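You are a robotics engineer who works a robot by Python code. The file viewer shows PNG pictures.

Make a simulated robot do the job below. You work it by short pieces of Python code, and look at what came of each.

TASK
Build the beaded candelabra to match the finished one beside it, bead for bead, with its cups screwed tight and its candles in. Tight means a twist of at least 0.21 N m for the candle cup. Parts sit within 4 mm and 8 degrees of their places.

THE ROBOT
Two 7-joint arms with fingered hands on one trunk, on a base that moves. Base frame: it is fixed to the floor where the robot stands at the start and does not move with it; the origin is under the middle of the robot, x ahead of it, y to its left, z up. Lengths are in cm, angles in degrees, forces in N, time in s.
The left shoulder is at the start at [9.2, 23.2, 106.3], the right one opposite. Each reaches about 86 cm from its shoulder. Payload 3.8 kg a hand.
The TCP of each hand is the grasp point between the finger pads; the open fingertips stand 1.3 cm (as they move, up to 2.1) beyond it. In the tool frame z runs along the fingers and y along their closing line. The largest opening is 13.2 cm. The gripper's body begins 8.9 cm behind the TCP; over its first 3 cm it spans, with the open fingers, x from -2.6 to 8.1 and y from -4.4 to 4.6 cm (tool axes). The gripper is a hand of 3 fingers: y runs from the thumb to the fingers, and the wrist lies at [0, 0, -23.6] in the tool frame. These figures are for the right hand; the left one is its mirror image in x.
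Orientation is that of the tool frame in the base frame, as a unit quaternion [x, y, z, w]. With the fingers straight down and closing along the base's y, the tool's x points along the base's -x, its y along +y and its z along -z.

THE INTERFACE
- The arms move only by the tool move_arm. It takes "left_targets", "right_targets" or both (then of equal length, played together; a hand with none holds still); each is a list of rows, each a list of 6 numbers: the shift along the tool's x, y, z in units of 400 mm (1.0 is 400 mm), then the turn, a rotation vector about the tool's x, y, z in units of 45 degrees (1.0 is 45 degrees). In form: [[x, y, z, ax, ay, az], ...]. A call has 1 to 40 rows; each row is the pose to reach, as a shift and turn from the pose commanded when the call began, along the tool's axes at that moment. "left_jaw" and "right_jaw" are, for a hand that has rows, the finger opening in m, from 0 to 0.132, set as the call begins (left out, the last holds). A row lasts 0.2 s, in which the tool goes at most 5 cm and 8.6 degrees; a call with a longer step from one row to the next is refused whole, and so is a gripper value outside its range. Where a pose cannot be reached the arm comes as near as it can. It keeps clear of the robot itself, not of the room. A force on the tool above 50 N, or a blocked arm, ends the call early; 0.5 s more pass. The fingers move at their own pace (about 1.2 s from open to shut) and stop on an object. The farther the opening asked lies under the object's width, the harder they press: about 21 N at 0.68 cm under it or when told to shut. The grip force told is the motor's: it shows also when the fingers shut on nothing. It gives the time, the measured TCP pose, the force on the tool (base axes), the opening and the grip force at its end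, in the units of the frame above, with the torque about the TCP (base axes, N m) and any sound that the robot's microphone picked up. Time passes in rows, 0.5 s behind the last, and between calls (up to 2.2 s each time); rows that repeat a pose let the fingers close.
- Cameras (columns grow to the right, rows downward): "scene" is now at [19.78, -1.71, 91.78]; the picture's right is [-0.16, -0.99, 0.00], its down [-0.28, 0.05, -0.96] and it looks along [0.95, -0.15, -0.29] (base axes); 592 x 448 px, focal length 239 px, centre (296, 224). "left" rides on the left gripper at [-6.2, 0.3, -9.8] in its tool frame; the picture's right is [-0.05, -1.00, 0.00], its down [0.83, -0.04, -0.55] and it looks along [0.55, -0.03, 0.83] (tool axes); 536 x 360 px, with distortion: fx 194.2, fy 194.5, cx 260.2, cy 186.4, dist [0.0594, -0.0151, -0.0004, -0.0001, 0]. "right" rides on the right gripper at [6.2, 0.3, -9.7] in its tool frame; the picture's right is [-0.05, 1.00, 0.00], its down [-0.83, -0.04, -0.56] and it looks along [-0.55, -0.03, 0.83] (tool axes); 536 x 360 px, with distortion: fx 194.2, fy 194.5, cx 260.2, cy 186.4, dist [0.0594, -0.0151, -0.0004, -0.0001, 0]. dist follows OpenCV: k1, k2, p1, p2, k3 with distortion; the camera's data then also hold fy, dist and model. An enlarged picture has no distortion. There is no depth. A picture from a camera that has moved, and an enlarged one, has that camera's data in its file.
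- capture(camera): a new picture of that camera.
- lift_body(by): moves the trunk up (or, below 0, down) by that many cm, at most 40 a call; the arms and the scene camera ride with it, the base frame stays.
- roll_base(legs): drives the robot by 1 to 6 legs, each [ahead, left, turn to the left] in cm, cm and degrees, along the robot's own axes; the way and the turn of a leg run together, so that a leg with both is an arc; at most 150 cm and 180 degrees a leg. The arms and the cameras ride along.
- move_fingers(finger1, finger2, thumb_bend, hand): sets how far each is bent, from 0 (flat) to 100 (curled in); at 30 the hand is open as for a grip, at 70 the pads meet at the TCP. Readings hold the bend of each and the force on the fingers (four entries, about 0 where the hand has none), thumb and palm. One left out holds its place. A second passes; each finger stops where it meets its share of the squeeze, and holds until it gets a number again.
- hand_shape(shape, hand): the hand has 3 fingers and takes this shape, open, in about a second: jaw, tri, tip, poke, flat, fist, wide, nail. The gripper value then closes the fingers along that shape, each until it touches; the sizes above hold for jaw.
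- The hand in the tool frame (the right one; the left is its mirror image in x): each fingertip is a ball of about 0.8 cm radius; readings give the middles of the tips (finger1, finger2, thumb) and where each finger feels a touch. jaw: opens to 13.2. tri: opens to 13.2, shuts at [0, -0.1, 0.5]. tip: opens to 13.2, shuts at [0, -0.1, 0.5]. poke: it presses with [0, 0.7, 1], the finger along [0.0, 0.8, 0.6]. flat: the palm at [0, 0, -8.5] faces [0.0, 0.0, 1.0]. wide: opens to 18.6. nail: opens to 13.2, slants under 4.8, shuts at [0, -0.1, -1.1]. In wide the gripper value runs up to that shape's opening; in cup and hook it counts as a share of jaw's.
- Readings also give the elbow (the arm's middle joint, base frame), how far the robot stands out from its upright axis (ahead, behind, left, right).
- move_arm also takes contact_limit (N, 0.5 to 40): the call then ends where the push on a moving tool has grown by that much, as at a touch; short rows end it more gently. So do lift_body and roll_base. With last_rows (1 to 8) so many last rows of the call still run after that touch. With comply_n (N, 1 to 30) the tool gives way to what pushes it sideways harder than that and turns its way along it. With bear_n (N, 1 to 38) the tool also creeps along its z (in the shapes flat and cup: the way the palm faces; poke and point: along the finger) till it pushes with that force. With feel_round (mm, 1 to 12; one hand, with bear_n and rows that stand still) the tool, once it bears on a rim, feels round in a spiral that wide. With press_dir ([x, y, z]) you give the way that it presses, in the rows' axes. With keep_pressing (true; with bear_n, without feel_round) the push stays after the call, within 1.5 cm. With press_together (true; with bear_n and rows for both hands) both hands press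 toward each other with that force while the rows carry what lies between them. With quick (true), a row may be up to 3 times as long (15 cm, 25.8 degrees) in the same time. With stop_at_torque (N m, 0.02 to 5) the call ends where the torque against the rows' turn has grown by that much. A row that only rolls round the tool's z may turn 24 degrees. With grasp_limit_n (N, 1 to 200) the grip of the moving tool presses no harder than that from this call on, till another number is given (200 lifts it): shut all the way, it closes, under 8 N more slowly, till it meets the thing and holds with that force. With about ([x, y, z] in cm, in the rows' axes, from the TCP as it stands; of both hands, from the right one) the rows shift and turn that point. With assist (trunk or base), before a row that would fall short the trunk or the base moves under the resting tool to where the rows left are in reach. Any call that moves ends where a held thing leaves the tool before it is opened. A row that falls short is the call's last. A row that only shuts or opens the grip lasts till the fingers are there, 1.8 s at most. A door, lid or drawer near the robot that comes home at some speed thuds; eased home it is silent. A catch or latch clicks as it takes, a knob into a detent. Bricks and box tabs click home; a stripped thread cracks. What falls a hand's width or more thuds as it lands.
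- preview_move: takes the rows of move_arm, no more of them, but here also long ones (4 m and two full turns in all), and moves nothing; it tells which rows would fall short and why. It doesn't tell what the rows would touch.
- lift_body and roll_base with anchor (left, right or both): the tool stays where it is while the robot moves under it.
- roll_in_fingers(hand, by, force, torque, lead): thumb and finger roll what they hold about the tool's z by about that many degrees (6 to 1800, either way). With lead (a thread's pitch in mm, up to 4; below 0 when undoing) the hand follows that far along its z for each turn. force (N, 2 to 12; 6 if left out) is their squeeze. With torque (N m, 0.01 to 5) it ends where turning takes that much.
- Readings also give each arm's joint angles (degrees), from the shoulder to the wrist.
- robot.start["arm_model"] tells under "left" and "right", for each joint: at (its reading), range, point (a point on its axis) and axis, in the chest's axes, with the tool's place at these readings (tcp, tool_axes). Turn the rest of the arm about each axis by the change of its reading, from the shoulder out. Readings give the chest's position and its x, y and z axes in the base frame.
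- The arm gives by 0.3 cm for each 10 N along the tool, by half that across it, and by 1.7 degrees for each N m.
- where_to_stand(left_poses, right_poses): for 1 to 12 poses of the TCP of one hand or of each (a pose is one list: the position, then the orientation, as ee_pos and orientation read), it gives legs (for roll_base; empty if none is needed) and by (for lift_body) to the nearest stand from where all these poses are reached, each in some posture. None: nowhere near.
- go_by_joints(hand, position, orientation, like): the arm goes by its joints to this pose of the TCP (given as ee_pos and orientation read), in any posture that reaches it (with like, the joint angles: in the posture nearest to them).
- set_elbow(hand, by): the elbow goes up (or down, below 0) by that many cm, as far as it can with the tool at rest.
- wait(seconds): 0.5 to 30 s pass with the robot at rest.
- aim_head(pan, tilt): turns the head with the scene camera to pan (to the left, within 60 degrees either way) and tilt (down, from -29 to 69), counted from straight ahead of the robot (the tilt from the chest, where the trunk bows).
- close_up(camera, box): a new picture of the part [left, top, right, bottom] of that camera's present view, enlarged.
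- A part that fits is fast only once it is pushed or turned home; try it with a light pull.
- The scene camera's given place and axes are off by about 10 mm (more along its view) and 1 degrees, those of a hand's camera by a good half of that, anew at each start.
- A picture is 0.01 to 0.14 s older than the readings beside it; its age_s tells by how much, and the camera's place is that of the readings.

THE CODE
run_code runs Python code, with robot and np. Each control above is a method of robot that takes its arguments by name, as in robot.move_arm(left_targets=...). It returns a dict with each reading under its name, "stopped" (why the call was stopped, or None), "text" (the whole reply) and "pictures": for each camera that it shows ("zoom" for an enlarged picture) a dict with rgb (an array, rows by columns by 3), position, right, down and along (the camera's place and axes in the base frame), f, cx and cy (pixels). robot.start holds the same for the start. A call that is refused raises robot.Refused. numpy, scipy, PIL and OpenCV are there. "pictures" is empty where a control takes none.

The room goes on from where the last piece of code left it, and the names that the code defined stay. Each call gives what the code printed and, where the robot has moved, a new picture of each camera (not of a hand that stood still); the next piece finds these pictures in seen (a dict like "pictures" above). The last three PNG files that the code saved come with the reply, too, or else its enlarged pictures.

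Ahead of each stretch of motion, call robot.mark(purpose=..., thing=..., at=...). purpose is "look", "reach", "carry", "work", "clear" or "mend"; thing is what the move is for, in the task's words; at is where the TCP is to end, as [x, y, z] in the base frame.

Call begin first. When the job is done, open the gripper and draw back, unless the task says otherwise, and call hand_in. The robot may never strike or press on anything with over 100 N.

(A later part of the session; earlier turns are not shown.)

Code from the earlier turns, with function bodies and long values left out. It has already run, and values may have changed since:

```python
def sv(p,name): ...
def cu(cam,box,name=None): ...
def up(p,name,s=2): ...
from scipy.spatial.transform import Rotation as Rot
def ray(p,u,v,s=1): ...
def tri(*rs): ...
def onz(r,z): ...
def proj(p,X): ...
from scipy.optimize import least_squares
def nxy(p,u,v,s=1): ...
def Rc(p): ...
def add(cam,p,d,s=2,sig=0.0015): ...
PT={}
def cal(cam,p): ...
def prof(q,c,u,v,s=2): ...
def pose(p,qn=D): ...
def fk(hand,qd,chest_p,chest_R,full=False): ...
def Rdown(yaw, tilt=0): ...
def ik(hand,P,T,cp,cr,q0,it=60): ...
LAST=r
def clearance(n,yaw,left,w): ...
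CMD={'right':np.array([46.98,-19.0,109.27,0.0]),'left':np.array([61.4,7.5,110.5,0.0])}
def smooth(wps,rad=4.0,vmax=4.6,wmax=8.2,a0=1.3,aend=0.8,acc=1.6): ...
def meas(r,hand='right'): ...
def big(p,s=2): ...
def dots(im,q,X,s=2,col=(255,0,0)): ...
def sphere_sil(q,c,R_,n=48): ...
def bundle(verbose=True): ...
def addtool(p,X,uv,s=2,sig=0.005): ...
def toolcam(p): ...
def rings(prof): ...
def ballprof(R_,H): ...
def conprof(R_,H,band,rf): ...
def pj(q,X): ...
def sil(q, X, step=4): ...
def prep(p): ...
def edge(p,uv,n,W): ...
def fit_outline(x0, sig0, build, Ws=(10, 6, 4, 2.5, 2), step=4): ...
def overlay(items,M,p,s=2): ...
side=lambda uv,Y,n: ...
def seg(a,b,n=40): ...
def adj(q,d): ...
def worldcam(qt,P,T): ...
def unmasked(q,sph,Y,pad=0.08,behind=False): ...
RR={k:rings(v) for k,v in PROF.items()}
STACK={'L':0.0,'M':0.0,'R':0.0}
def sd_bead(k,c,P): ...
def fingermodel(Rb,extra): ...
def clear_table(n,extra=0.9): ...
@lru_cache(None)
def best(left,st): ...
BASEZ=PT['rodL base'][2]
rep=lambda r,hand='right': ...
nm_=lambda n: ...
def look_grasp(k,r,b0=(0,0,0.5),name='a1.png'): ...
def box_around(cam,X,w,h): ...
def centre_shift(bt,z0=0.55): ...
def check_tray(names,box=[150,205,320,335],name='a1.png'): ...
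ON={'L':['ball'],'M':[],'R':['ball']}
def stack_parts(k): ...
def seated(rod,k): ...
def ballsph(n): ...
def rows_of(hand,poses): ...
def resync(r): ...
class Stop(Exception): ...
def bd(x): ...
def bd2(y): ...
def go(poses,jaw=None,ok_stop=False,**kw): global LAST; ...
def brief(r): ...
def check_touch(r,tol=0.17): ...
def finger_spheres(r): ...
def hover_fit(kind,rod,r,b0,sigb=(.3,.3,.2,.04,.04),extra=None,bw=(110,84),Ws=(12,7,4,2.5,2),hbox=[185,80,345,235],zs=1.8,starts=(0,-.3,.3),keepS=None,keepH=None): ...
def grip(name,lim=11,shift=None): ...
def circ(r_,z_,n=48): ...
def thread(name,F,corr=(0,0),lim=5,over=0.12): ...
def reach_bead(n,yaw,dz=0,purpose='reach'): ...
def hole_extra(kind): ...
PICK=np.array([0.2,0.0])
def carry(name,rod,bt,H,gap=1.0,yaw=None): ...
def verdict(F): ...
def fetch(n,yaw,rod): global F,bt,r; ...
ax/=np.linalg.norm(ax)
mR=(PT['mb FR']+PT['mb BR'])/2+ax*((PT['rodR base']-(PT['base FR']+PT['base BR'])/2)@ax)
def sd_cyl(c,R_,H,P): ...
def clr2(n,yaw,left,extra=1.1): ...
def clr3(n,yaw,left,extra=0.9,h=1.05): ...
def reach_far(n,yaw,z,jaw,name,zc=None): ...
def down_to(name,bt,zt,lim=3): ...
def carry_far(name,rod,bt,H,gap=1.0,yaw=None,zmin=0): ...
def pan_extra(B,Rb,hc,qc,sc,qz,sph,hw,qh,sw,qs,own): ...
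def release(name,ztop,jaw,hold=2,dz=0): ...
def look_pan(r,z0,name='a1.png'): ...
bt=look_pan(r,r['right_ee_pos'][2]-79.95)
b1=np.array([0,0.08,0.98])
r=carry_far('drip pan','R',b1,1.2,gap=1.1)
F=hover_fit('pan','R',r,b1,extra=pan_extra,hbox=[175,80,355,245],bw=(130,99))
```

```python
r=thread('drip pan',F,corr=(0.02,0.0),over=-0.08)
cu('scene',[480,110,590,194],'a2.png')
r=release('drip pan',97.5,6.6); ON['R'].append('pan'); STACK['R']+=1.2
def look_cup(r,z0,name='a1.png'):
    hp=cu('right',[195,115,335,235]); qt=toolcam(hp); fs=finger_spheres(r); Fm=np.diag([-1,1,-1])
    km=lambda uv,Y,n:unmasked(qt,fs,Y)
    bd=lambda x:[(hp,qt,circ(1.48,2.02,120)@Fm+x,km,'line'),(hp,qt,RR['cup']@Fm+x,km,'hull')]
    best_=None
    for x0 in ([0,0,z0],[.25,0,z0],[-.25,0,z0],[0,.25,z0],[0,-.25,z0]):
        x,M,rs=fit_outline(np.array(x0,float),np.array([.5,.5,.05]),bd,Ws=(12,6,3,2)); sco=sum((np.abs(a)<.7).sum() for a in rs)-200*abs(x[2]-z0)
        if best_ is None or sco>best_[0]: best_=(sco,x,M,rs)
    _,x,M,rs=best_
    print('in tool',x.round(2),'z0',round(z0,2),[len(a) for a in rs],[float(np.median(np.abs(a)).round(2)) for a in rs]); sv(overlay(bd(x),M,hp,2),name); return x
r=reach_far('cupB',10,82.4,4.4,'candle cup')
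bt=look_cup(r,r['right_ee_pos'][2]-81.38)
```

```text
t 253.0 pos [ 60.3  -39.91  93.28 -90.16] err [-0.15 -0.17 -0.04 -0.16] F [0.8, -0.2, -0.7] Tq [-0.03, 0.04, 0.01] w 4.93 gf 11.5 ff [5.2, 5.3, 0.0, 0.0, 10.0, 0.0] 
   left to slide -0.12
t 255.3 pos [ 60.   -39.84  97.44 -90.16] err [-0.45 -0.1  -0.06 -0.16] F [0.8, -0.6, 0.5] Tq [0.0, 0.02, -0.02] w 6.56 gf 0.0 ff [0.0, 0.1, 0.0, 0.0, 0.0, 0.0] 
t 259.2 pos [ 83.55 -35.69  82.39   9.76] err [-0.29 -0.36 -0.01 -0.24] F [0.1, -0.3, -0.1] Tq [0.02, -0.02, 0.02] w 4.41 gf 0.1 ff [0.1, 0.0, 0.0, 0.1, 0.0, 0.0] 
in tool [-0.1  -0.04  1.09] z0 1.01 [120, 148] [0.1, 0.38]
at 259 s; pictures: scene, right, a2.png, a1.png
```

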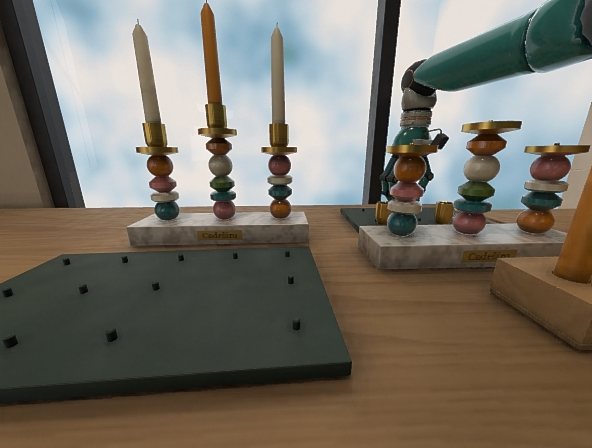

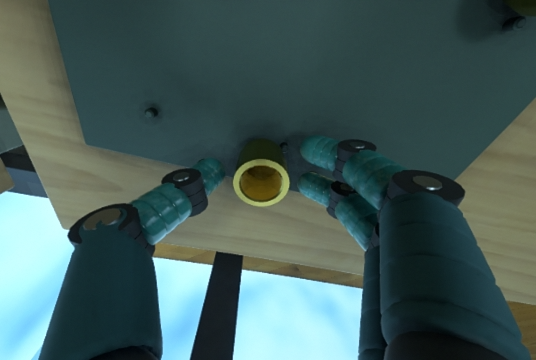

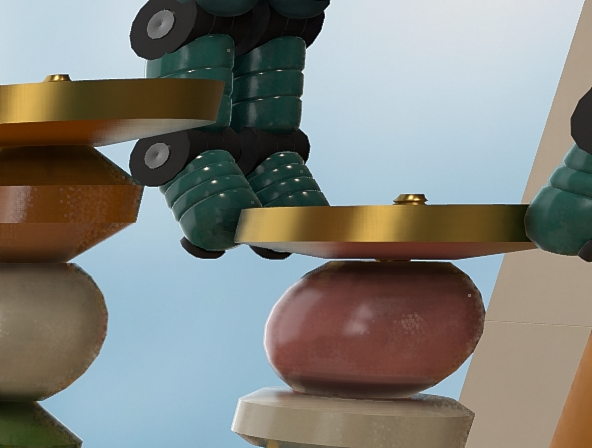

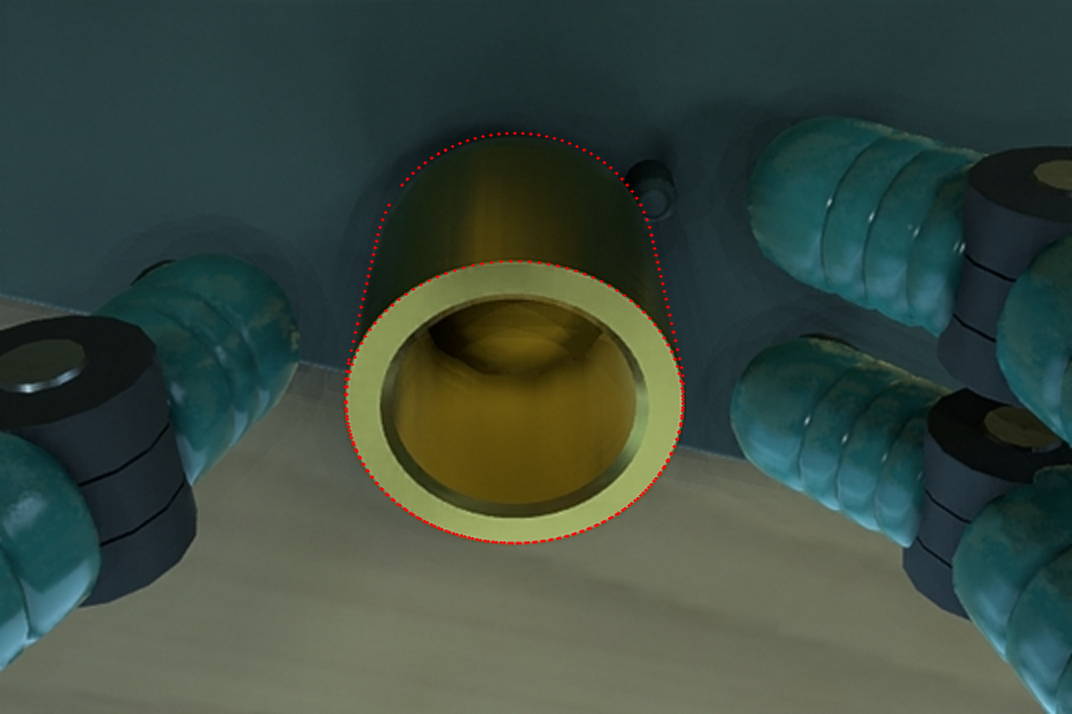

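```python
r=grip('candle cup',lim=14)
b1=np.array([-0.08,0.08,1.07])
r=carry_far('candle cup','L',b1,4.04,gap=1.0,yaw=125)
def cup_extra(B,Rb,hc,qc,sc,qz,sph,hw,qh,sw,qs,own):
    return [(hc,qc,circ(1.48,2.02,120)@Rb.T+B,lambda uv,Y,n:unmasked(qc,sph,Y),'line')]
F=hover_fit('cup','L',r,b1,extra=cup_extra,zs=2.4); verdict(F); print(r['right_joint angles'])
```

```text
t 261.1 pos [ 83.57 -35.67  82.42   9.76] err [-0.27 -0.34  0.02 -0.24] F [-0.4, 0.1, 0.5] Tq [0.02, -0.03, -0.03] w 2.43 gf 10.8 ff [4.4, 4.0, 0.0, 0.0, 8.3, 0.1] 
   tips [[1.23, 1.67, 0.5], [-1.21, 1.72, 0.36], [-0.02, -2.05, 0.36]] touch [[0.91, 1.21, 0.45], [-0.81, 1.35, 0.41], [-0.17, -1.37, 0.48]]
t 265.4 pos [ 62.68 -21.21  97.36 124.82] err [-0.14 -0.13 -0.02 -0.18] F [0.1, 0.5, -0.9] Tq [-0.02, 0.03, -0.03] w 2.23 gf 14.1 ff [6.1, 6.1, 0.0, 0.0, 11.5, 0.0] 
cmd-true [0.28 0.06 0.02] true-read [-0.14  0.06  0.  ] rot [0.2  0.02 0.03] rod [-0.04  0.07] | in tool [-0.13  0.05  1.17] tilt [ 0.7 -0.7] n [86, 119] med [0.2, 0.5, 0.3, 0.1, 0.1, 0.8, 0.4, 0.6, 0.4, 0.5, 0.3, 0.2]
bottom->tip [ 0.03  0.04 -0.85] centre->tip [ 0.01  0.06 -2.87]
FIT DOUBTFUL
[116.9, 75.4, -61.9, 108.1, 106.9, -103.1, -152.3]
at 265 s; pictures: scene, right, a2.png
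```

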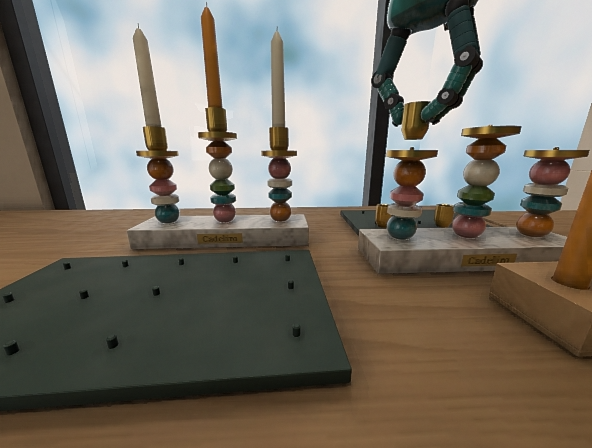

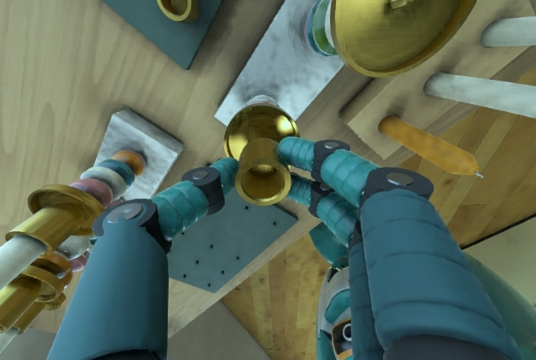

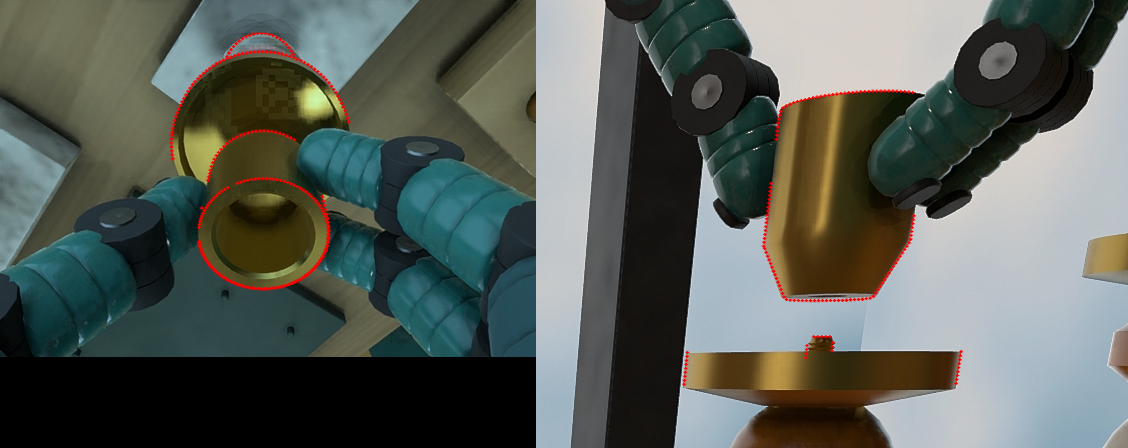

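```python
def seat_cup(F,corr=(0,0)):
    c=CMD['right'].copy(); d=F['d'][:2]+np.array(corr); zt=c[2]+F['d'][2]
    P=np.array([[c[0]+d[0],c[1]+d[1],z,c[3]] for z in (zt+.45,zt+.15,zt-.05,zt-.2,zt-.35,zt-.5,zt-.65,zt-.8,zt-.95,zt-1.1)])
    robot.mark(purpose='carry',thing='candle cup',at=list(P[4,:3]))
    z0=LAST['right_ee_pos'][2]; r=go(P,contact_limit=3,ok_stop=True); print('entered by',round(z0-r['right_ee_pos'][2]+F['d'][2],2)); return r
def cup_height(rod,name=None,guess=None):
    # height of the cup's bottom over the base, and its lean, from the scene camera
    sc=cu('scene',box_around('scene',PT['rod%s top'%rod]+[0,0,1.2],110,84)); qz0=cal('scene',sc); r=LAST
    P=np.array(r['right_ee_pos'])+[-.1,.2,0]; T=Rot.from_quat(r['right_orientation']).as_matrix(); sph=[(P+T@c,R_) for c,R_ in finger_spheres(r)]
    c0=np.r_[PT['rod%s top'%rod][:2],0]; pz=BASEZ+STACK[rod]-.6; v=c0[:2]-qz0['position'][:2]; v/=np.linalg.norm(v); lat=np.array([-v[1],v[0],0])
    def bd(x):
        X=RR['cup']@Rot.from_rotvec(np.r_[v,0]*x[2]).as_matrix().T+c0+lat*x[1]+[0,0,pz+x[3]+x[0]+2.02]
        return [(sc,qz0,X,lambda uv,Y,n:unmasked(qz0,sph,Y,.1)&(Y[:,2]>pz+.75),'hull'),(sc,qz0,RR['pan']+c0+lat*x[4]+[0,0,pz+x[3]],lambda uv,Y,n:unmasked(qz0,sph,Y,.1)&(np.abs((Y-c0)@lat)>1.6),'hull')]
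    best_=None
    for h in ([guess] if guess is not None else [0.05,.3,.55,.8]):
        x,M,rs=fit_outline(np.array([h,0,0,0,0.]),np.array([.3,.2,.05,.2,.2]),bd,Ws=(9,5,3,2)); sco=sum((np.abs(a)<.6).sum() for a in rs)
        if best_ is None or sco>best_[0]: best_=(sco,x,M,rs)
    _,x,M,rs=best_; print('cup over pan middle %.2f side %.2f lean %.1f pan dz %.2f side %.2f'%(x[0],x[1],np.degrees(x[2]),x[3],x[4]),[len(a) for a in rs],[float(np.median(np.abs(a)).round(2)) for a in rs])
    if name: sv(overlay(bd(x),M,sc,1),name)
    return x
r=seat_cup(F)
x=cup_height('L','a1.png')
```

```text
t 267.9 pos [ 62.72 -21.24  95.87 124.72] err [-0.13 -0.19 -0.01 -0.28] F [-0.6, 0.6, 0.7] Tq [0.0, 0.01, 0.0] w 2.25 gf 13.7 ff [6.9, 6.0, 0.0, 0.1, 11.9, 0.0] ["stopped in row 10 (right hand): the force on the tool changed by as much as was asked; the commanded pose now lies on the row's line, as far along as the tool got"]
entered by 0.64
cup over pan middle 0.34 side -0.05 lean 0.6 pan dz -0.10 side -0.00 [82, 76] [0.25, 0.3]
at 268 s; pictures: scene, right, a1.png
```

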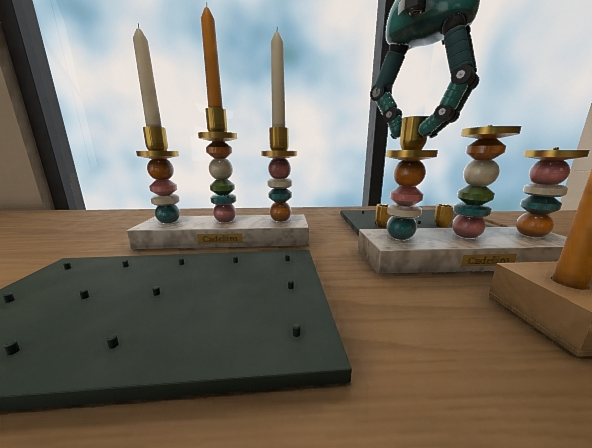

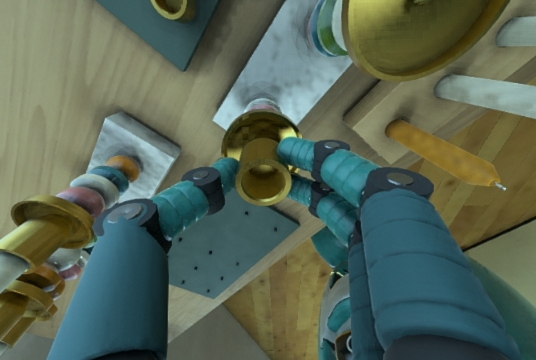

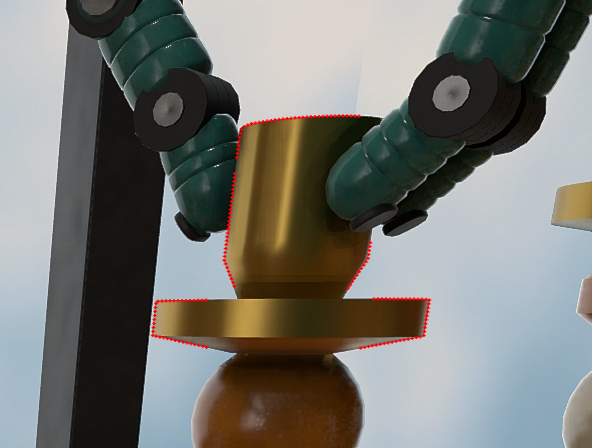

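```python
def turn(deg,about,tq,step=22,bear=3,lim=None,purpose='work'):
    global LAST
    n=int(np.ceil(abs(deg)/step)); a=np.linspace(0,deg,n+1)[1:]; c0=CMD['right'].copy(); z0=LAST['right_ee_pos'][2]; j0=LAST['right_joint angles'][6]; m0=meas(LAST)[0]
    kw=dict(right_targets=[[0,0,0,0,0,float(x/45)] for x in a],about=list(map(float,about)),stop_at_torque=tq)
    if bear: kw['bear_n']=bear
    if lim: kw['grasp_limit_n']=lim; kw['right_jaw']=0.0
    robot.mark(purpose=purpose,thing='candle cup',at=list(c0[:3]))
    r=robot.move_arm(**kw); LAST=r
    CMD['right'][3]=c0[3]-(deg if r['stopped'] is None else r['right_joint angles'][6]-j0)
    if r['stopped'] is not None: CMD['right'][3]=meas(r)[0][3]+0.2
    CMD['right'][:3]=c0[:3]+Rdown(c0[3])@np.array(about)-Rdown(CMD['right'][3])@np.array(about)
    if bear: CMD['right'][2]=r['right_ee_pos'][2]-0.03*r['right_force'][2]
    brief(r); print('   turned',round(c0[3]-CMD['right'][3],1),'dz',round(r['right_ee_pos'][2]-z0,2),'j7',r['right_joint angles'][6],'tips',r['right_fingertips']); return r
AB=np.array([-0.03,0.09,0])
r=turn(315,AB,0.15)
x=cup_height('L','a1.png')
```

```text
t 271.8 pos [  62.7   -21.23   95.89 -190.33] err [-0.1  -0.24  0.07 -0.33] F [-0.4, -1.0, 2.4] Tq [-0.03, 0.03, 0.03] w 2.25 gf 14.1 ff [7.4, 6.7, 0.0, 0.0, 12.5, 0.0] 
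   turned 315.0 dz 0.02 j7 161.6 tips [[1.23, 1.67, 0.5], [-1.17, 1.74, 0.52], [-0.05, -2.02, 0.49]]
cup over pan middle 0.25 side -0.04 lean 0.0 pan dz -0.10 side -0.01 [76, 77] [0.24, 0.25]
at 272 s; pictures: scene, right, a1.png
```

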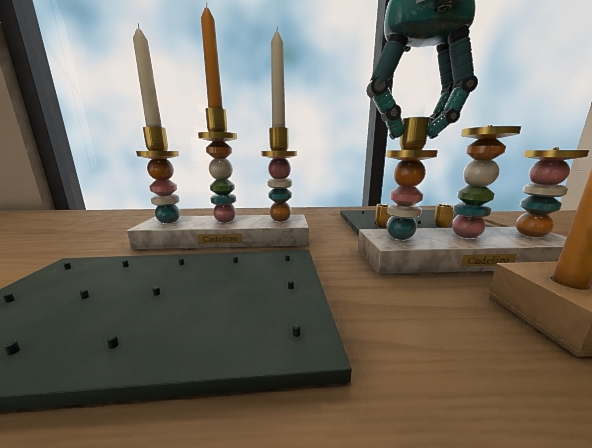

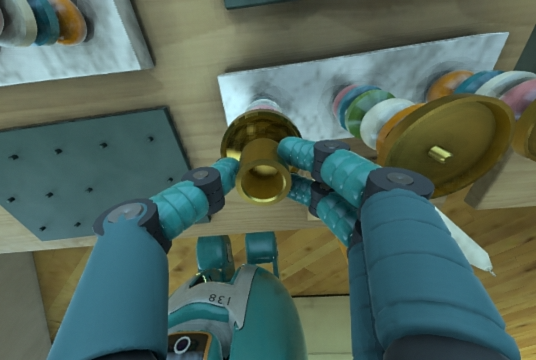

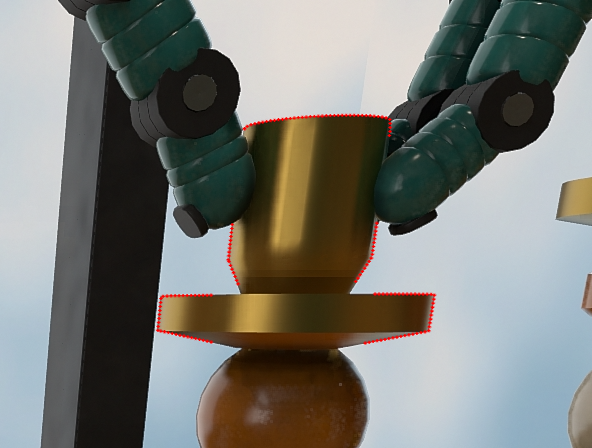

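```python
def rewind(about,j7=-163,jaw=3.9,dz=0):
    global LAST
    c0=CMD['right'].copy(); deg=j7-LAST['right_joint angles'][6]; n=int(np.ceil(abs(deg)/23.5)); a=np.r_[0,np.linspace(0,deg,n+1)[1:]]
    robot.mark(purpose='work',thing='candle cup',at=list(c0[:3]))
    r=robot.move_arm(right_targets=[[0,0,0,0,0,float(x/45)] for x in a],about=list(map(float,about)),right_jaw=jaw/100); LAST=r
    assert r['stopped'] is None,r['stopped']
    CMD['right'][3]=c0[3]-deg; CMD['right'][:3]=c0[:3]+Rdown(c0[3])@np.array(about)-Rdown(CMD['right'][3])@np.array(about); brief(r); return r
def regrip(lim):
    r=go([CMD['right'].copy()],jaw=0,grasp_limit_n=lim); assert r['right_width']>1.5 and r['right_finger forces'][4]>2; print('   tips',r['right_fingertips']); return r
for k in range(2):
    r=rewind(AB); r=regrip(13)
    r=turn(326,AB,0.1,step=23.5,bear=2)
    x=cup_height('L','a1.png')
    if r['stopped']: break
```

```text
t 276.2 pos [ 62.66 -21.24  95.77 134.46] err [-0.18 -0.21 -0.05 -0.14] F [0.1, 0.1, -0.2] Tq [-0.02, 0.01, 0.01] w 3.88 gf 0.0 ff [0.0, 0.0, 0.0, 0.1, 0.0, 0.0] 
t 277.5 pos [ 62.65 -21.29  95.76 134.35] err [-0.19 -0.26 -0.06 -0.25] F [-0.5, -0.7, 0.0] Tq [0.0, -0.04, 0.05] w 2.38 gf 6.0 ff [0.9, 0.3, 0.0, 0.1, 0.7, 0.0] 
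Traceback (most recent call last):
  File "code85", line 12, in <module>
    r=rewind(AB); r=regrip(13)
                    ~~~~~~^^^^
  File "code85", line 10, in regrip
    r=go([CMD['right'].copy()],jaw=0,grasp_limit_n=lim); assert r['right_width']>1.5 and r['right_finger forces'][4]>2; print('   tips',r['right_fingertips']); return r
                                                                ^^^^^^^^^^^^^^^^^^^^^^^^^^^^^^^^^^^^^^^^^^^^^^^^^^^^^^
AssertionError
at 278 s; pictures: scene, right
```

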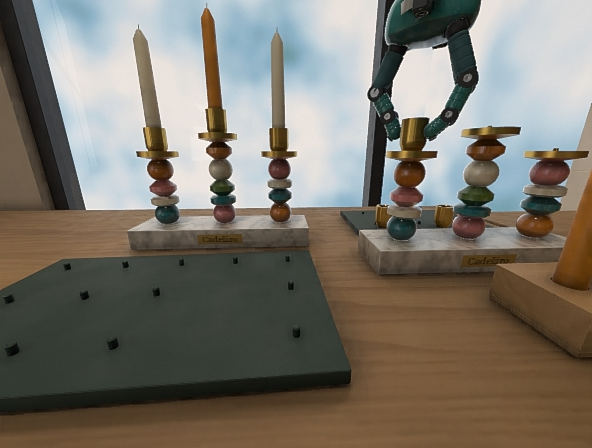

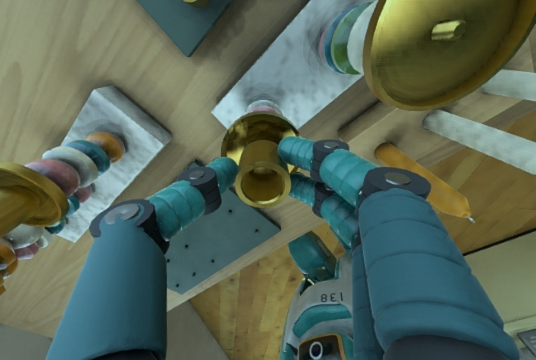

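```python
def centre_of(r):
    tp=np.array(r['right_fingertips'])[:,:2]; s=least_squares(lambda x:np.linalg.norm(tp-x[:2],axis=1)-x[2],[0,0,2.2]); return s.x
def regrip(lim):
    r=go([CMD['right'].copy()],jaw=0,grasp_limit_n=lim); assert 1.8<r['right_width']<2.9 and r['right_gripper_force']>3; print('   centre',centre_of(r).round(2)); return r
print(centre_of(LAST).round(2))
r=turn(326,AB,0.1,step=23.5,bear=2,lim=13)
x=cup_height('L','a1.png')
if not r['stopped']:
    r=rewind(AB); r=regrip(13)
    r=turn(326,AB,0.1,step=23.5,bear=2,lim=13)
    x=cup_height('L','a2.png')
```

```text
[-0.18  0.04  2.22]
t 281.4 pos [  62.75  -21.25   95.46 -191.59] err [-0.05 -0.26  0.08 -0.19] F [1.3, 0.2, 2.7] Tq [-0.02, -0.01, 0.03] w 2.28 gf 13.2 ff [6.7, 6.4, 0.0, 0.1, 12.5, 0.1] 
   turned 326.0 dz -0.3 j7 163.9 tips [[1.23, 1.58, 0.48], [-1.21, 1.77, 0.35], [0.03, -2.01, 0.44]]
cup over pan middle 0.16 side -0.04 lean 0.1 pan dz -0.10 side -0.01 [76, 77] [0.21, 0.3]
t 285.6 pos [ 62.69 -21.25  95.41 135.44] err [-0.15 -0.22  0.03 -0.06] F [-0.2, -0.6, -0.3] Tq [0.02, -0.02, 0.0] w 3.98 gf 0.1 ff [0.0, 0.1, 0.0, 0.1, 0.0, 0.0] 
t 287.4 pos [ 62.67 -21.27  95.39 135.33] err [-0.17 -0.24  0.01 -0.17] F [-0.2, 0.5, -0.2] Tq [0.02, 0.04, 0.01] w 2.42 gf 10.1 ff [3.5, 3.5, 0.0, 0.0, 6.8, 0.0] 
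   centre [-0.09  0.05  2.09]
t 291.2 pos [  62.57  -21.21   95.38 -190.55] err [-0.23 -0.22  0.1  -0.05] F [-0.6, -0.7, 3.2] Tq [-0.03, -0.01, 0.04] w 2.29 gf 12.7 ff [6.0, 5.8, 0.0, 0.1, 10.6, 0.0] 
   turned 326.0 dz -0.01 j7 163.1 tips [[1.21, 1.69, 0.48], [-1.17, 1.84, 0.59], [-0.05, -2.0, 0.46]]
cup over pan middle 0.07 side -0.03 lean 0.0 pan dz -0.11 side -0.00 [72, 81] [0.17, 0.19]
at 291 s; pictures: scene, right, a1.png, a2.png
```

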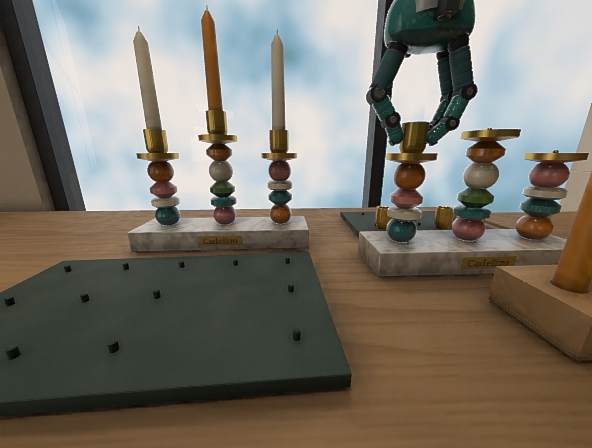

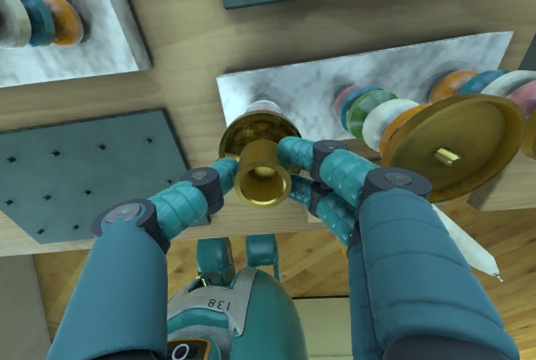

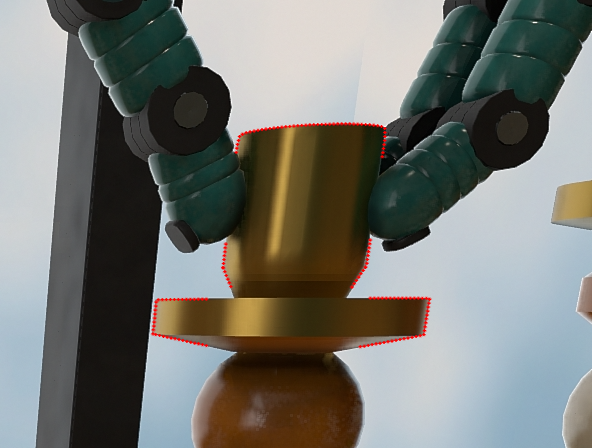

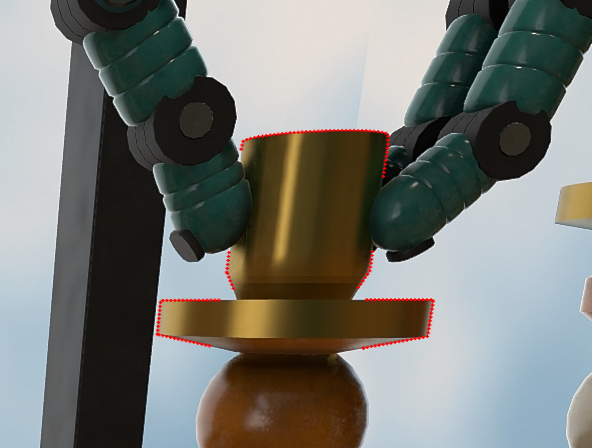

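```python
r=rewind(AB); r=regrip(15)
r=turn(326,AB,0.08,step=12,bear=2,lim=15)
x=cup_height('L','a1.png')
```

```text
t 295.4 pos [ 62.6  -21.31  95.2  135.48] err [-0.24 -0.28 -0.08 -0.12] F [-0.4, -0.4, 0.8] Tq [0.04, 0.02, -0.03] w 3.91 gf 0.1 ff [0.0, 0.0, 0.0, 0.1, 0.0, 0.1] 
t 296.7 pos [ 62.61 -21.29  95.2  135.33] err [-0.23 -0.26 -0.08 -0.27] F [-0.3, 0.0, -0.4] Tq [-0.01, 0.01, 0.07] w 2.34 gf 15.1 ff [3.5, 2.8, 0.2, 0.1, 6.7, 0.1] 
   centre [-0.16  0.02  2.14]
t 302.8 pos [  62.48  -21.2    95.1  -190.55] err [-0.32 -0.21 -0.   -0.15] F [0.0, 0.5, -0.1] Tq [-0.03, -0.02, 0.02] w 2.32 gf 11.2 ff [6.0, 5.4, 0.0, 0.0, 10.2, 0.0] 
   turned 326.0 dz -0.1 j7 163.6 tips [[1.16, 1.71, 0.57], [-1.22, 1.79, 0.48], [0.03, -2.12, 0.36]]
cup over pan middle -0.02 side -0.04 lean 0.1 pan dz -0.10 side -0.01 [73, 77] [0.2, 0.32]
at 303 s; pictures: scene, a1.png
```

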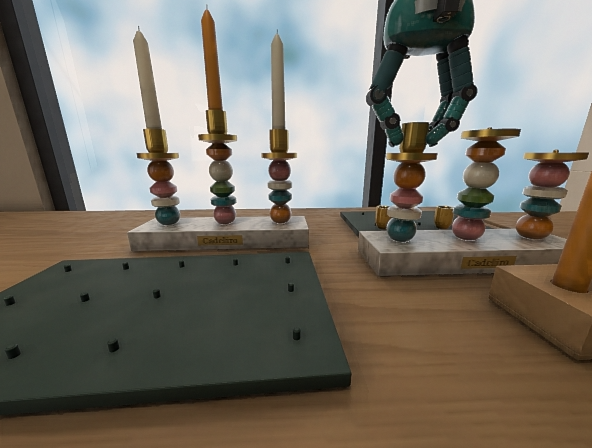

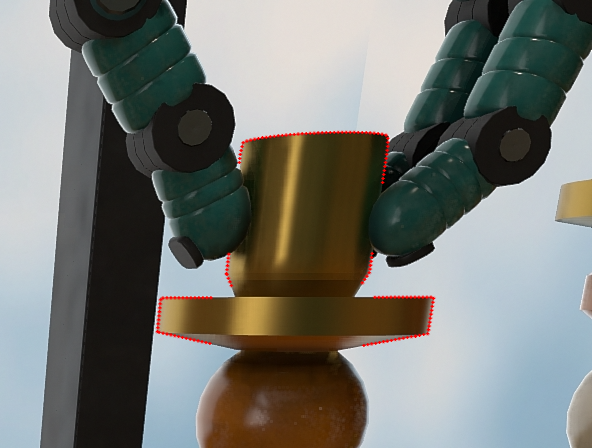

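```python
def model_cup(c0,pz):
    sc=cu('scene',box_around('scene',np.r_[c0[:2],pz+2],100,76)); qz0=cal('scene',sc); v=c0[:2]-qz0['position'][:2]; v/=np.linalg.norm(v); lat=np.array([-v[1],v[0],0]); c0=np.r_[c0[:2],0]
    bd=lambda x:[(sc,qz0,RR['cup']+c0+lat*x[1]+[0,0,pz+x[2]+x[0]+2.02],lambda uv,Y,n:(Y[:,2]>pz+.75),'hull'),(sc,qz0,RR['pan']+c0+lat*x[1]+[0,0,pz+x[2]],lambda uv,Y,n:(np.abs((Y-c0)@lat)>1.6),'hull')]
    x,M,rs=fit_outline(np.zeros(3),np.array([.3,.2,.2]),bd,Ws=(9,5,3,2)); print('model cup over pan middle',x.round(2),[float(np.median(np.abs(a)).round(2)) for a in rs])
model_cup(mR,BASEZ+11.06); model_cup(mR+ax*9.47,BASEZ+13.66); model_cup(mR+ax*18.94,BASEZ+11.06)
r=rewind(AB); r=regrip(15)
r=turn(326,AB,0.08,step=12,bear=1.5,lim=15)
x=cup_height('L','a1.png')
```

```text
model cup over pan middle [-0.02 -0.03 -0.03] [0.49, 0.25]
model cup over pan middle [-0.01  0.02  0.01] [0.51, 0.32]
model cup over pan middle [-0.01  0.07  0.01] [0.45, 0.22]
t 307.1 pos [ 62.61 -21.3   95.09 136.21] err [-0.23 -0.27 -0.01  0.01] F [0.9, 0.1, 0.5] Tq [0.02, 0.02, 0.01] w 3.9 gf 0.2 ff [0.0, 0.0, 0.1, 0.0, 0.0, 0.0] 
t 308.4 pos [ 62.55 -21.29  95.12 135.95] err [-0.29 -0.26  0.02 -0.25] F [-0.7, -0.4, 0.0] Tq [-0.02, 0.0, 0.01] w 2.45 gf 7.4 ff [1.5, 1.7, 0.0, 0.0, 3.0, 0.0] 
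   centre [-0.21 -0.    2.18]
t 311.8 pos [ 62.2  -21.33  94.94  -6.88] err [-0.52 -0.17  0.01 -0.2 ] F [0.5, 0.8, 0.4] Tq [0.01, 0.01, 0.02] w 2.32 gf 14.6 ff [6.6, 8.2, 0.1, 0.1, 12.4, 0.1] ['stopped in row 13 (right hand): the torque grew by the amount asked; the commanded pose is now the measured one']
   turned 142.9 dz -0.18 j7 -19.3 tips [[1.15, 1.61, 0.53], [-1.24, 1.91, 0.48], [0.0, -1.99, 0.31]]
cup over pan middle -0.04 side -0.04 lean 0.3 pan dz -0.12 side 0.07 [39, 82] [0.12, 0.45]
at 312 s; pictures: scene, right, a1.png
```

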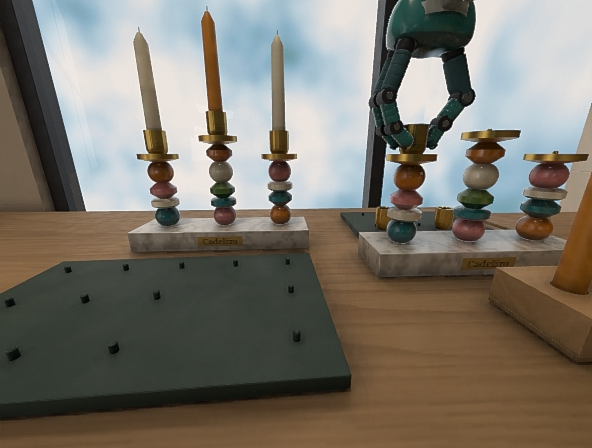

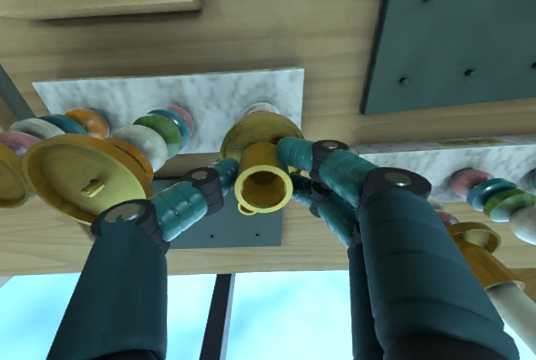

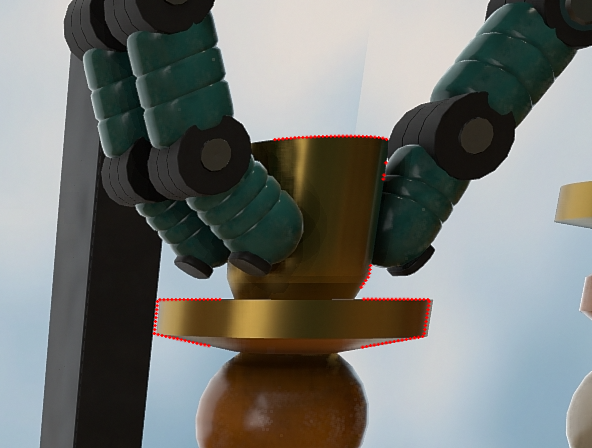

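```python
print(centre_of(LAST).round(2))
AB2=np.r_[centre_of(LAST)[:2],0]*0.7
r=turn(24,AB2,0.28,step=3,bear=0,lim=22)
print(r['text'][r['text'].find('right_ee_pos'):][:330])
```

```text
[-0.26  0.08  2.08]
t 313.6 pos [ 62.38 -21.22  94.84 -30.6 ] err [-0.34 -0.14 -0.09  0.08] F [0.0, 2.6, -0.1] Tq [0.04, -0.03, 0.12] w 2.32 gf 21.7 ff [13.1, 11.3, 0.0, 0.1, 16.4, 0.0] 
   turned 24.0 dz -0.1 j7 4.4 tips [[1.25, 1.73, 0.36], [-1.13, 1.79, 0.55], [0.0, -1.99, 0.31]]
right_ee_pos: [62.38, -21.22, 94.84]
right_orientation: [0.264, 0.965, 0.005, 0.001]
right_force: [0.0, 2.6, -0.1]
right_torque: [0.04, -0.03, 0.12]
right_width: 2.32
right_gripper_force: 21.7
right_shape: jaw
right_bend: [66.0, 64.0, 62.0]
right_finger forces: [13.1, 11.3, 0.0, 0.1, 16.4, 0.0]
right_fingertips: [[1.25, 1.73, 0.
at 314 s; pictures: scene, right
```

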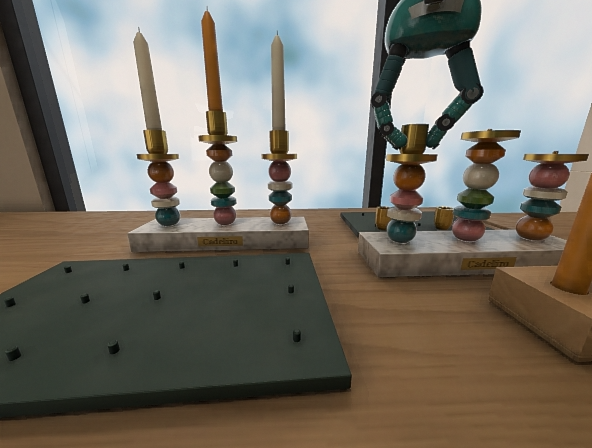

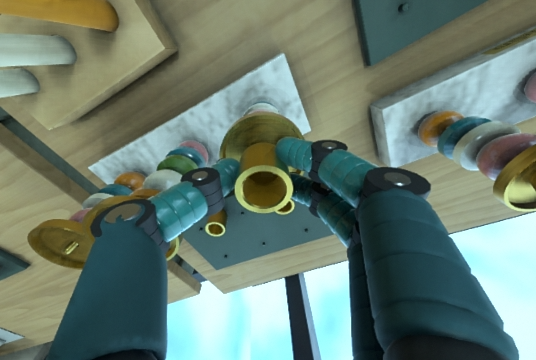

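```python
r=turn(40,AB2,0.2,step=4,bear=0)
```

```text
t 316.0 pos [ 62.58 -21.1   94.93 -70.78] err [-0.21 -0.12  0.   -0.1 ] F [-2.7, 0.8, -0.5] Tq [0.02, -0.03, 0.2] w 2.37 gf 21.0 ff [12.9, 10.4, 0.1, 0.0, 19.1, 0.0] 
   turned 40.0 dz 0.09 j7 44.2 tips [[1.25, 1.52, 0.44], [-1.13, 1.79, 0.55], [0.0, -1.99, 0.31]]
at 316 s; pictures: scene, right
```

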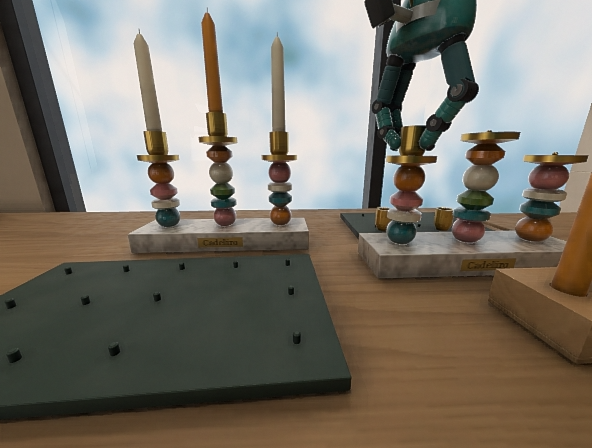

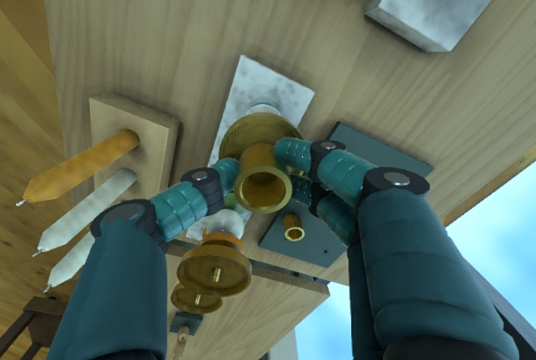

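```python
def base_check(name='a1.png'):
    sp=cu('scene',[270,215,590,330]); q0=cal('scene',sp)
    C=[PT[k] for k in ('base FL','base BL','base FR')]; cen=(C[1]+C[2])/2
    def bd(x):
        q=adj(q0,x[3:9]); Rz=Rot.from_rotvec([0,0,x[2]]).as_matrix(); f=lambda X:(X-cen)@Rz.T+cen+np.r_[x[:2],0]; dn=np.array([0,0,-3.1])
        return [(sp,q,f(seg(C[0],C[1],20)),None,'line'),(sp,q,f(seg(C[0],C[0]+(C[2]-C[0])*.6,50)),None,'line'),(sp,q,f(seg(C[1],C[1]+dn,10)),None,'line'),(sp,q,f(seg(C[0],C[0]+dn,10)),None,'line'),
          (sp,q,seg(PT['bt BR'],PT['bt FR'],50),None,'line'),(sp,q,seg(PT['mb FR'],PT['mb FR']+dn*.6,10),None,'line'),(sp,q,seg(PT['mb FR'],PT['mb BR'],10),None,'line'),(sp,q,seg(PT['cb BL'],PT['cb FL'],30),None,'line')]+[(sp,q,RR['ball']+f(np.r_[PT['rod%s top'%k][:2],BASEZ+1.6]),lambda uv,Y,n:n[:,1]>-.3,'hull') for k in 'LMR']
    x,M,rs=fit_outline(np.zeros(9),np.r_[.5,.5,.05,[.08]*3,[.0015]*3],bd,Ws=(6,3,2)); print('base shift',x[:2].round(2),'turn',np.degrees(x[2]).round(2)); sv(overlay(bd(x),M,sp,1),name)
base_check(); x=cup_height('L','a2.png')
```

```text
base shift [-0.06  0.09] turn 0.41
cup over pan middle -0.04 side -0.02 lean -0.2 pan dz -0.13 side 0.00 [54, 80] [0.25, 0.41]
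at 316 s; pictures: a1.png, a2.png
```

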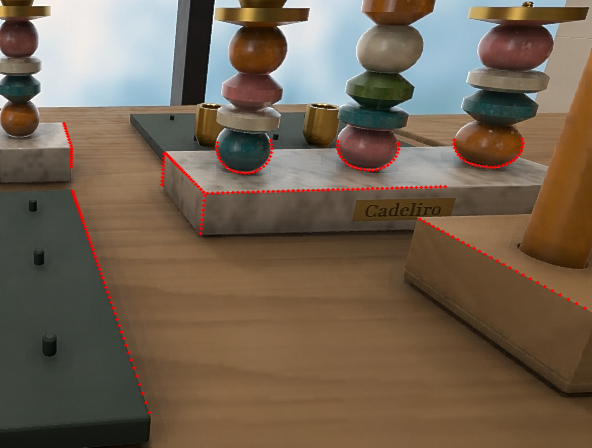

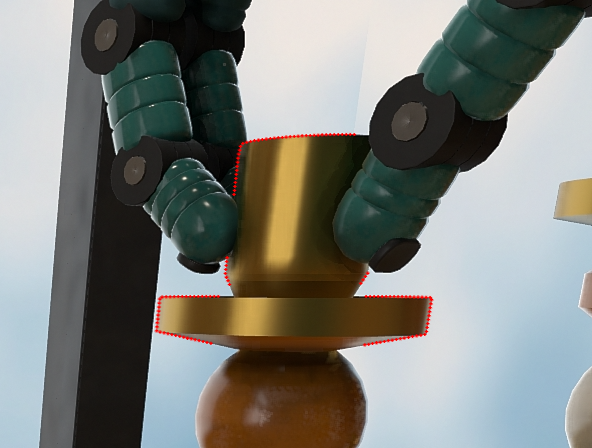

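```python
AB2=np.array([-.12,.04,0])
r=turn(44,AB2,0.13,step=4,bear=0)
```

```text
t 318.4 pos [  62.53  -21.02   94.89 -114.34] err [-0.35 -0.07 -0.04  0.34] F [0.7, 2.6, -0.6] Tq [0.03, -0.04, 0.25] w 2.34 gf 20.7 ff [14.3, 11.0, 0.0, 0.1, 18.6, 0.0] 
   turned 44.0 dz -0.04 j7 87.5 tips [[1.25, 1.52, 0.44], [-1.13, 1.79, 0.55], [0.0, -1.99, 0.31]]
at 318 s; pictures: scene, right
```

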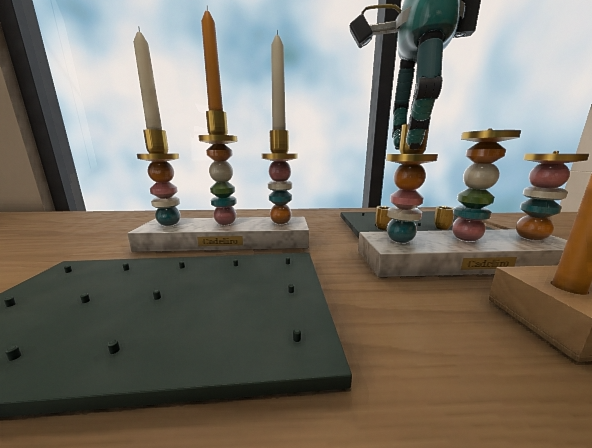

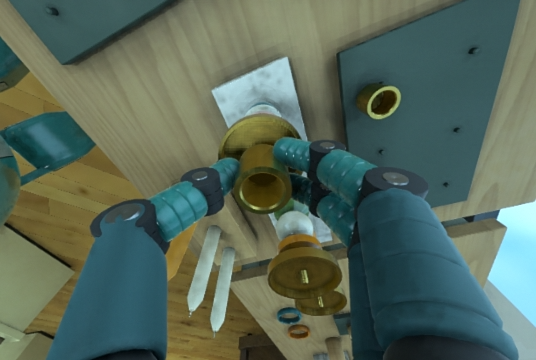

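```python
r=turn(40,AB2,0.12,step=5,bear=0)
```

```text
t 320.4 pos [  62.76  -21.08   94.78 -154.46] err [-0.2  -0.09 -0.15  0.22] F [3.0, 3.9, -0.4] Tq [-0.01, -0.05, 0.28] w 2.34 gf 20.9 ff [14.0, 10.6, 0.0, 0.0, 20.0, 0.0] 
   turned 40.0 dz -0.11 j7 126.8 tips [[1.17, 1.46, 0.41], [-1.13, 1.79, 0.55], [0.0, -1.99, 0.31]]
at 320 s; pictures: scene, right
```

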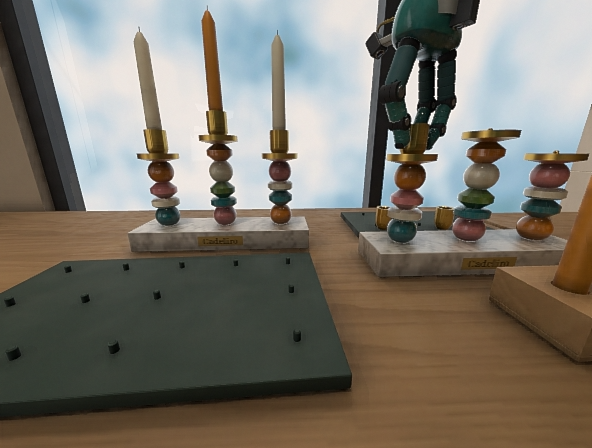

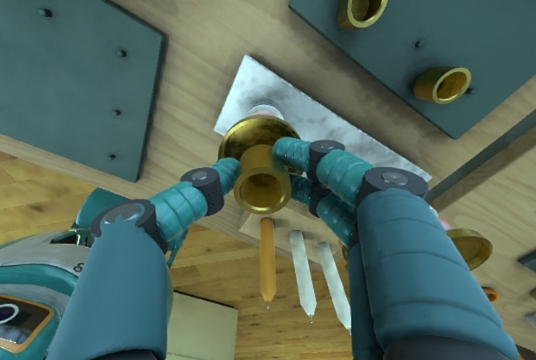

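```python
r=robot.wait(seconds=0.5); LAST=r; brief(r)
base_check(); x=cup_height('L','a2.png')
```

```text
t 320.9 pos [  62.76  -21.09   94.78 -154.46] err [-0.2  -0.1  -0.15  0.22] F [2.0, 4.1, 0.2] Tq [-0.04, -0.03, 0.26] w 2.34 gf 21.0 ff [13.6, 10.7, 0.1, 0.0, 20.0, 0.1] 
base shift [-0.1   0.09] turn 0.45
cup over pan middle 0.99 side -0.02 lean -0.1 pan dz -0.15 side 0.00 [76, 82] [0.36, 0.35]
at 321 s; pictures: scene, a1.png, a2.png
```

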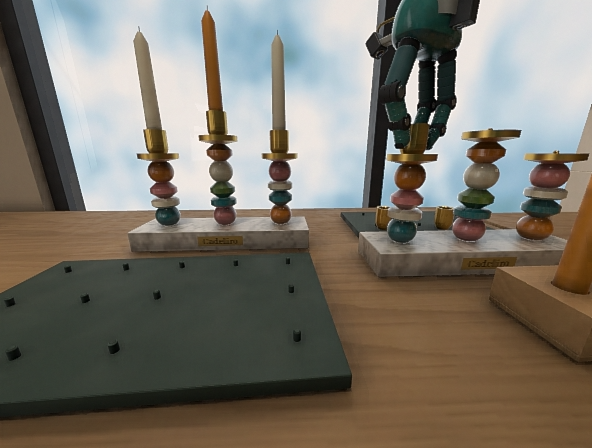

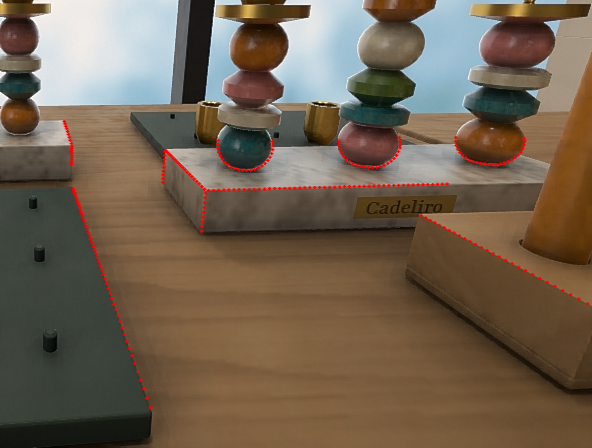

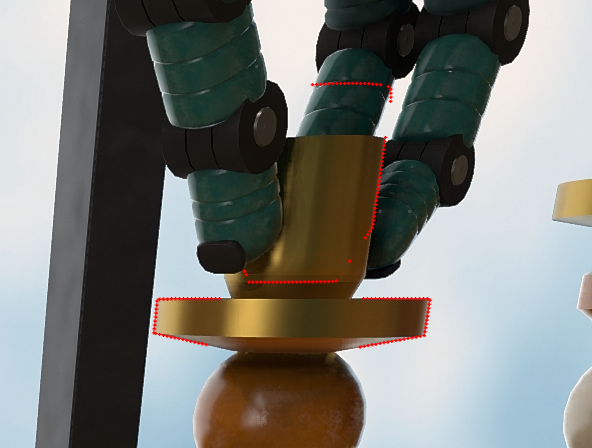

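```python
m_,_=meas(LAST); CMD['right'][:3]=m_[:3]+[.22,.2,0.0]
r=release('candle cup',99.5,4.4)
def reach_cup(n,yaw):
    c=CMD['right'].copy(); g=np.r_[PT[n][:2]+PICK+[.1,0],82.45,yaw]; a=g.copy(); a[2]=93
    mid=np.r_[c[0]+(g[0]-c[0])*.75,c[1]+(g[1]-c[1])*.6,max(c[2],100),c[3]+(yaw-c[3])*.75]
    P=smooth([c,mid,a,g],rad=[4,3],wmax=20,vmax=4.2,a0=1.8,aend=0.4,acc=1.2); print(len(P))
    robot.mark(purpose='reach',thing='candle cup',at=list(g[:3]))
    return go(P,jaw=4.4,quick=True)
c=CMD['right'].copy(); print(c)
r=reach_cup('cupC',90)
bt=look_cup(r,r['right_ee_pos'][2]-81.36)
```

```text
t 323.5 pos [  62.77  -21.34   99.4  -154.93] err [-0.21 -0.45 -0.1  -0.25] F [-0.2, 0.3, 0.4] Tq [-0.02, 0.0, 0.0] w 4.27 gf 0.0 ff [0.0, 0.0, 0.0, 0.0, 0.0, 0.0] 
[  62.98        -20.89         99.5        -154.68098975]
18
t 327.4 pos [ 71.97 -36.08  82.13  89.76] err [-0.42 -0.21 -0.32 -0.24] F [-0.1, -0.1, 0.4] Tq [0.03, 0.01, 0.0] w 4.27 gf 0.1 ff [0.1, 0.1, 0.1, 0.0, 0.0, 0.1] 
in tool [-0.   -0.21  0.92] z0 0.77 [117, 152] [0.22, 0.39]
at 327 s; pictures: scene, right, a1.png
```

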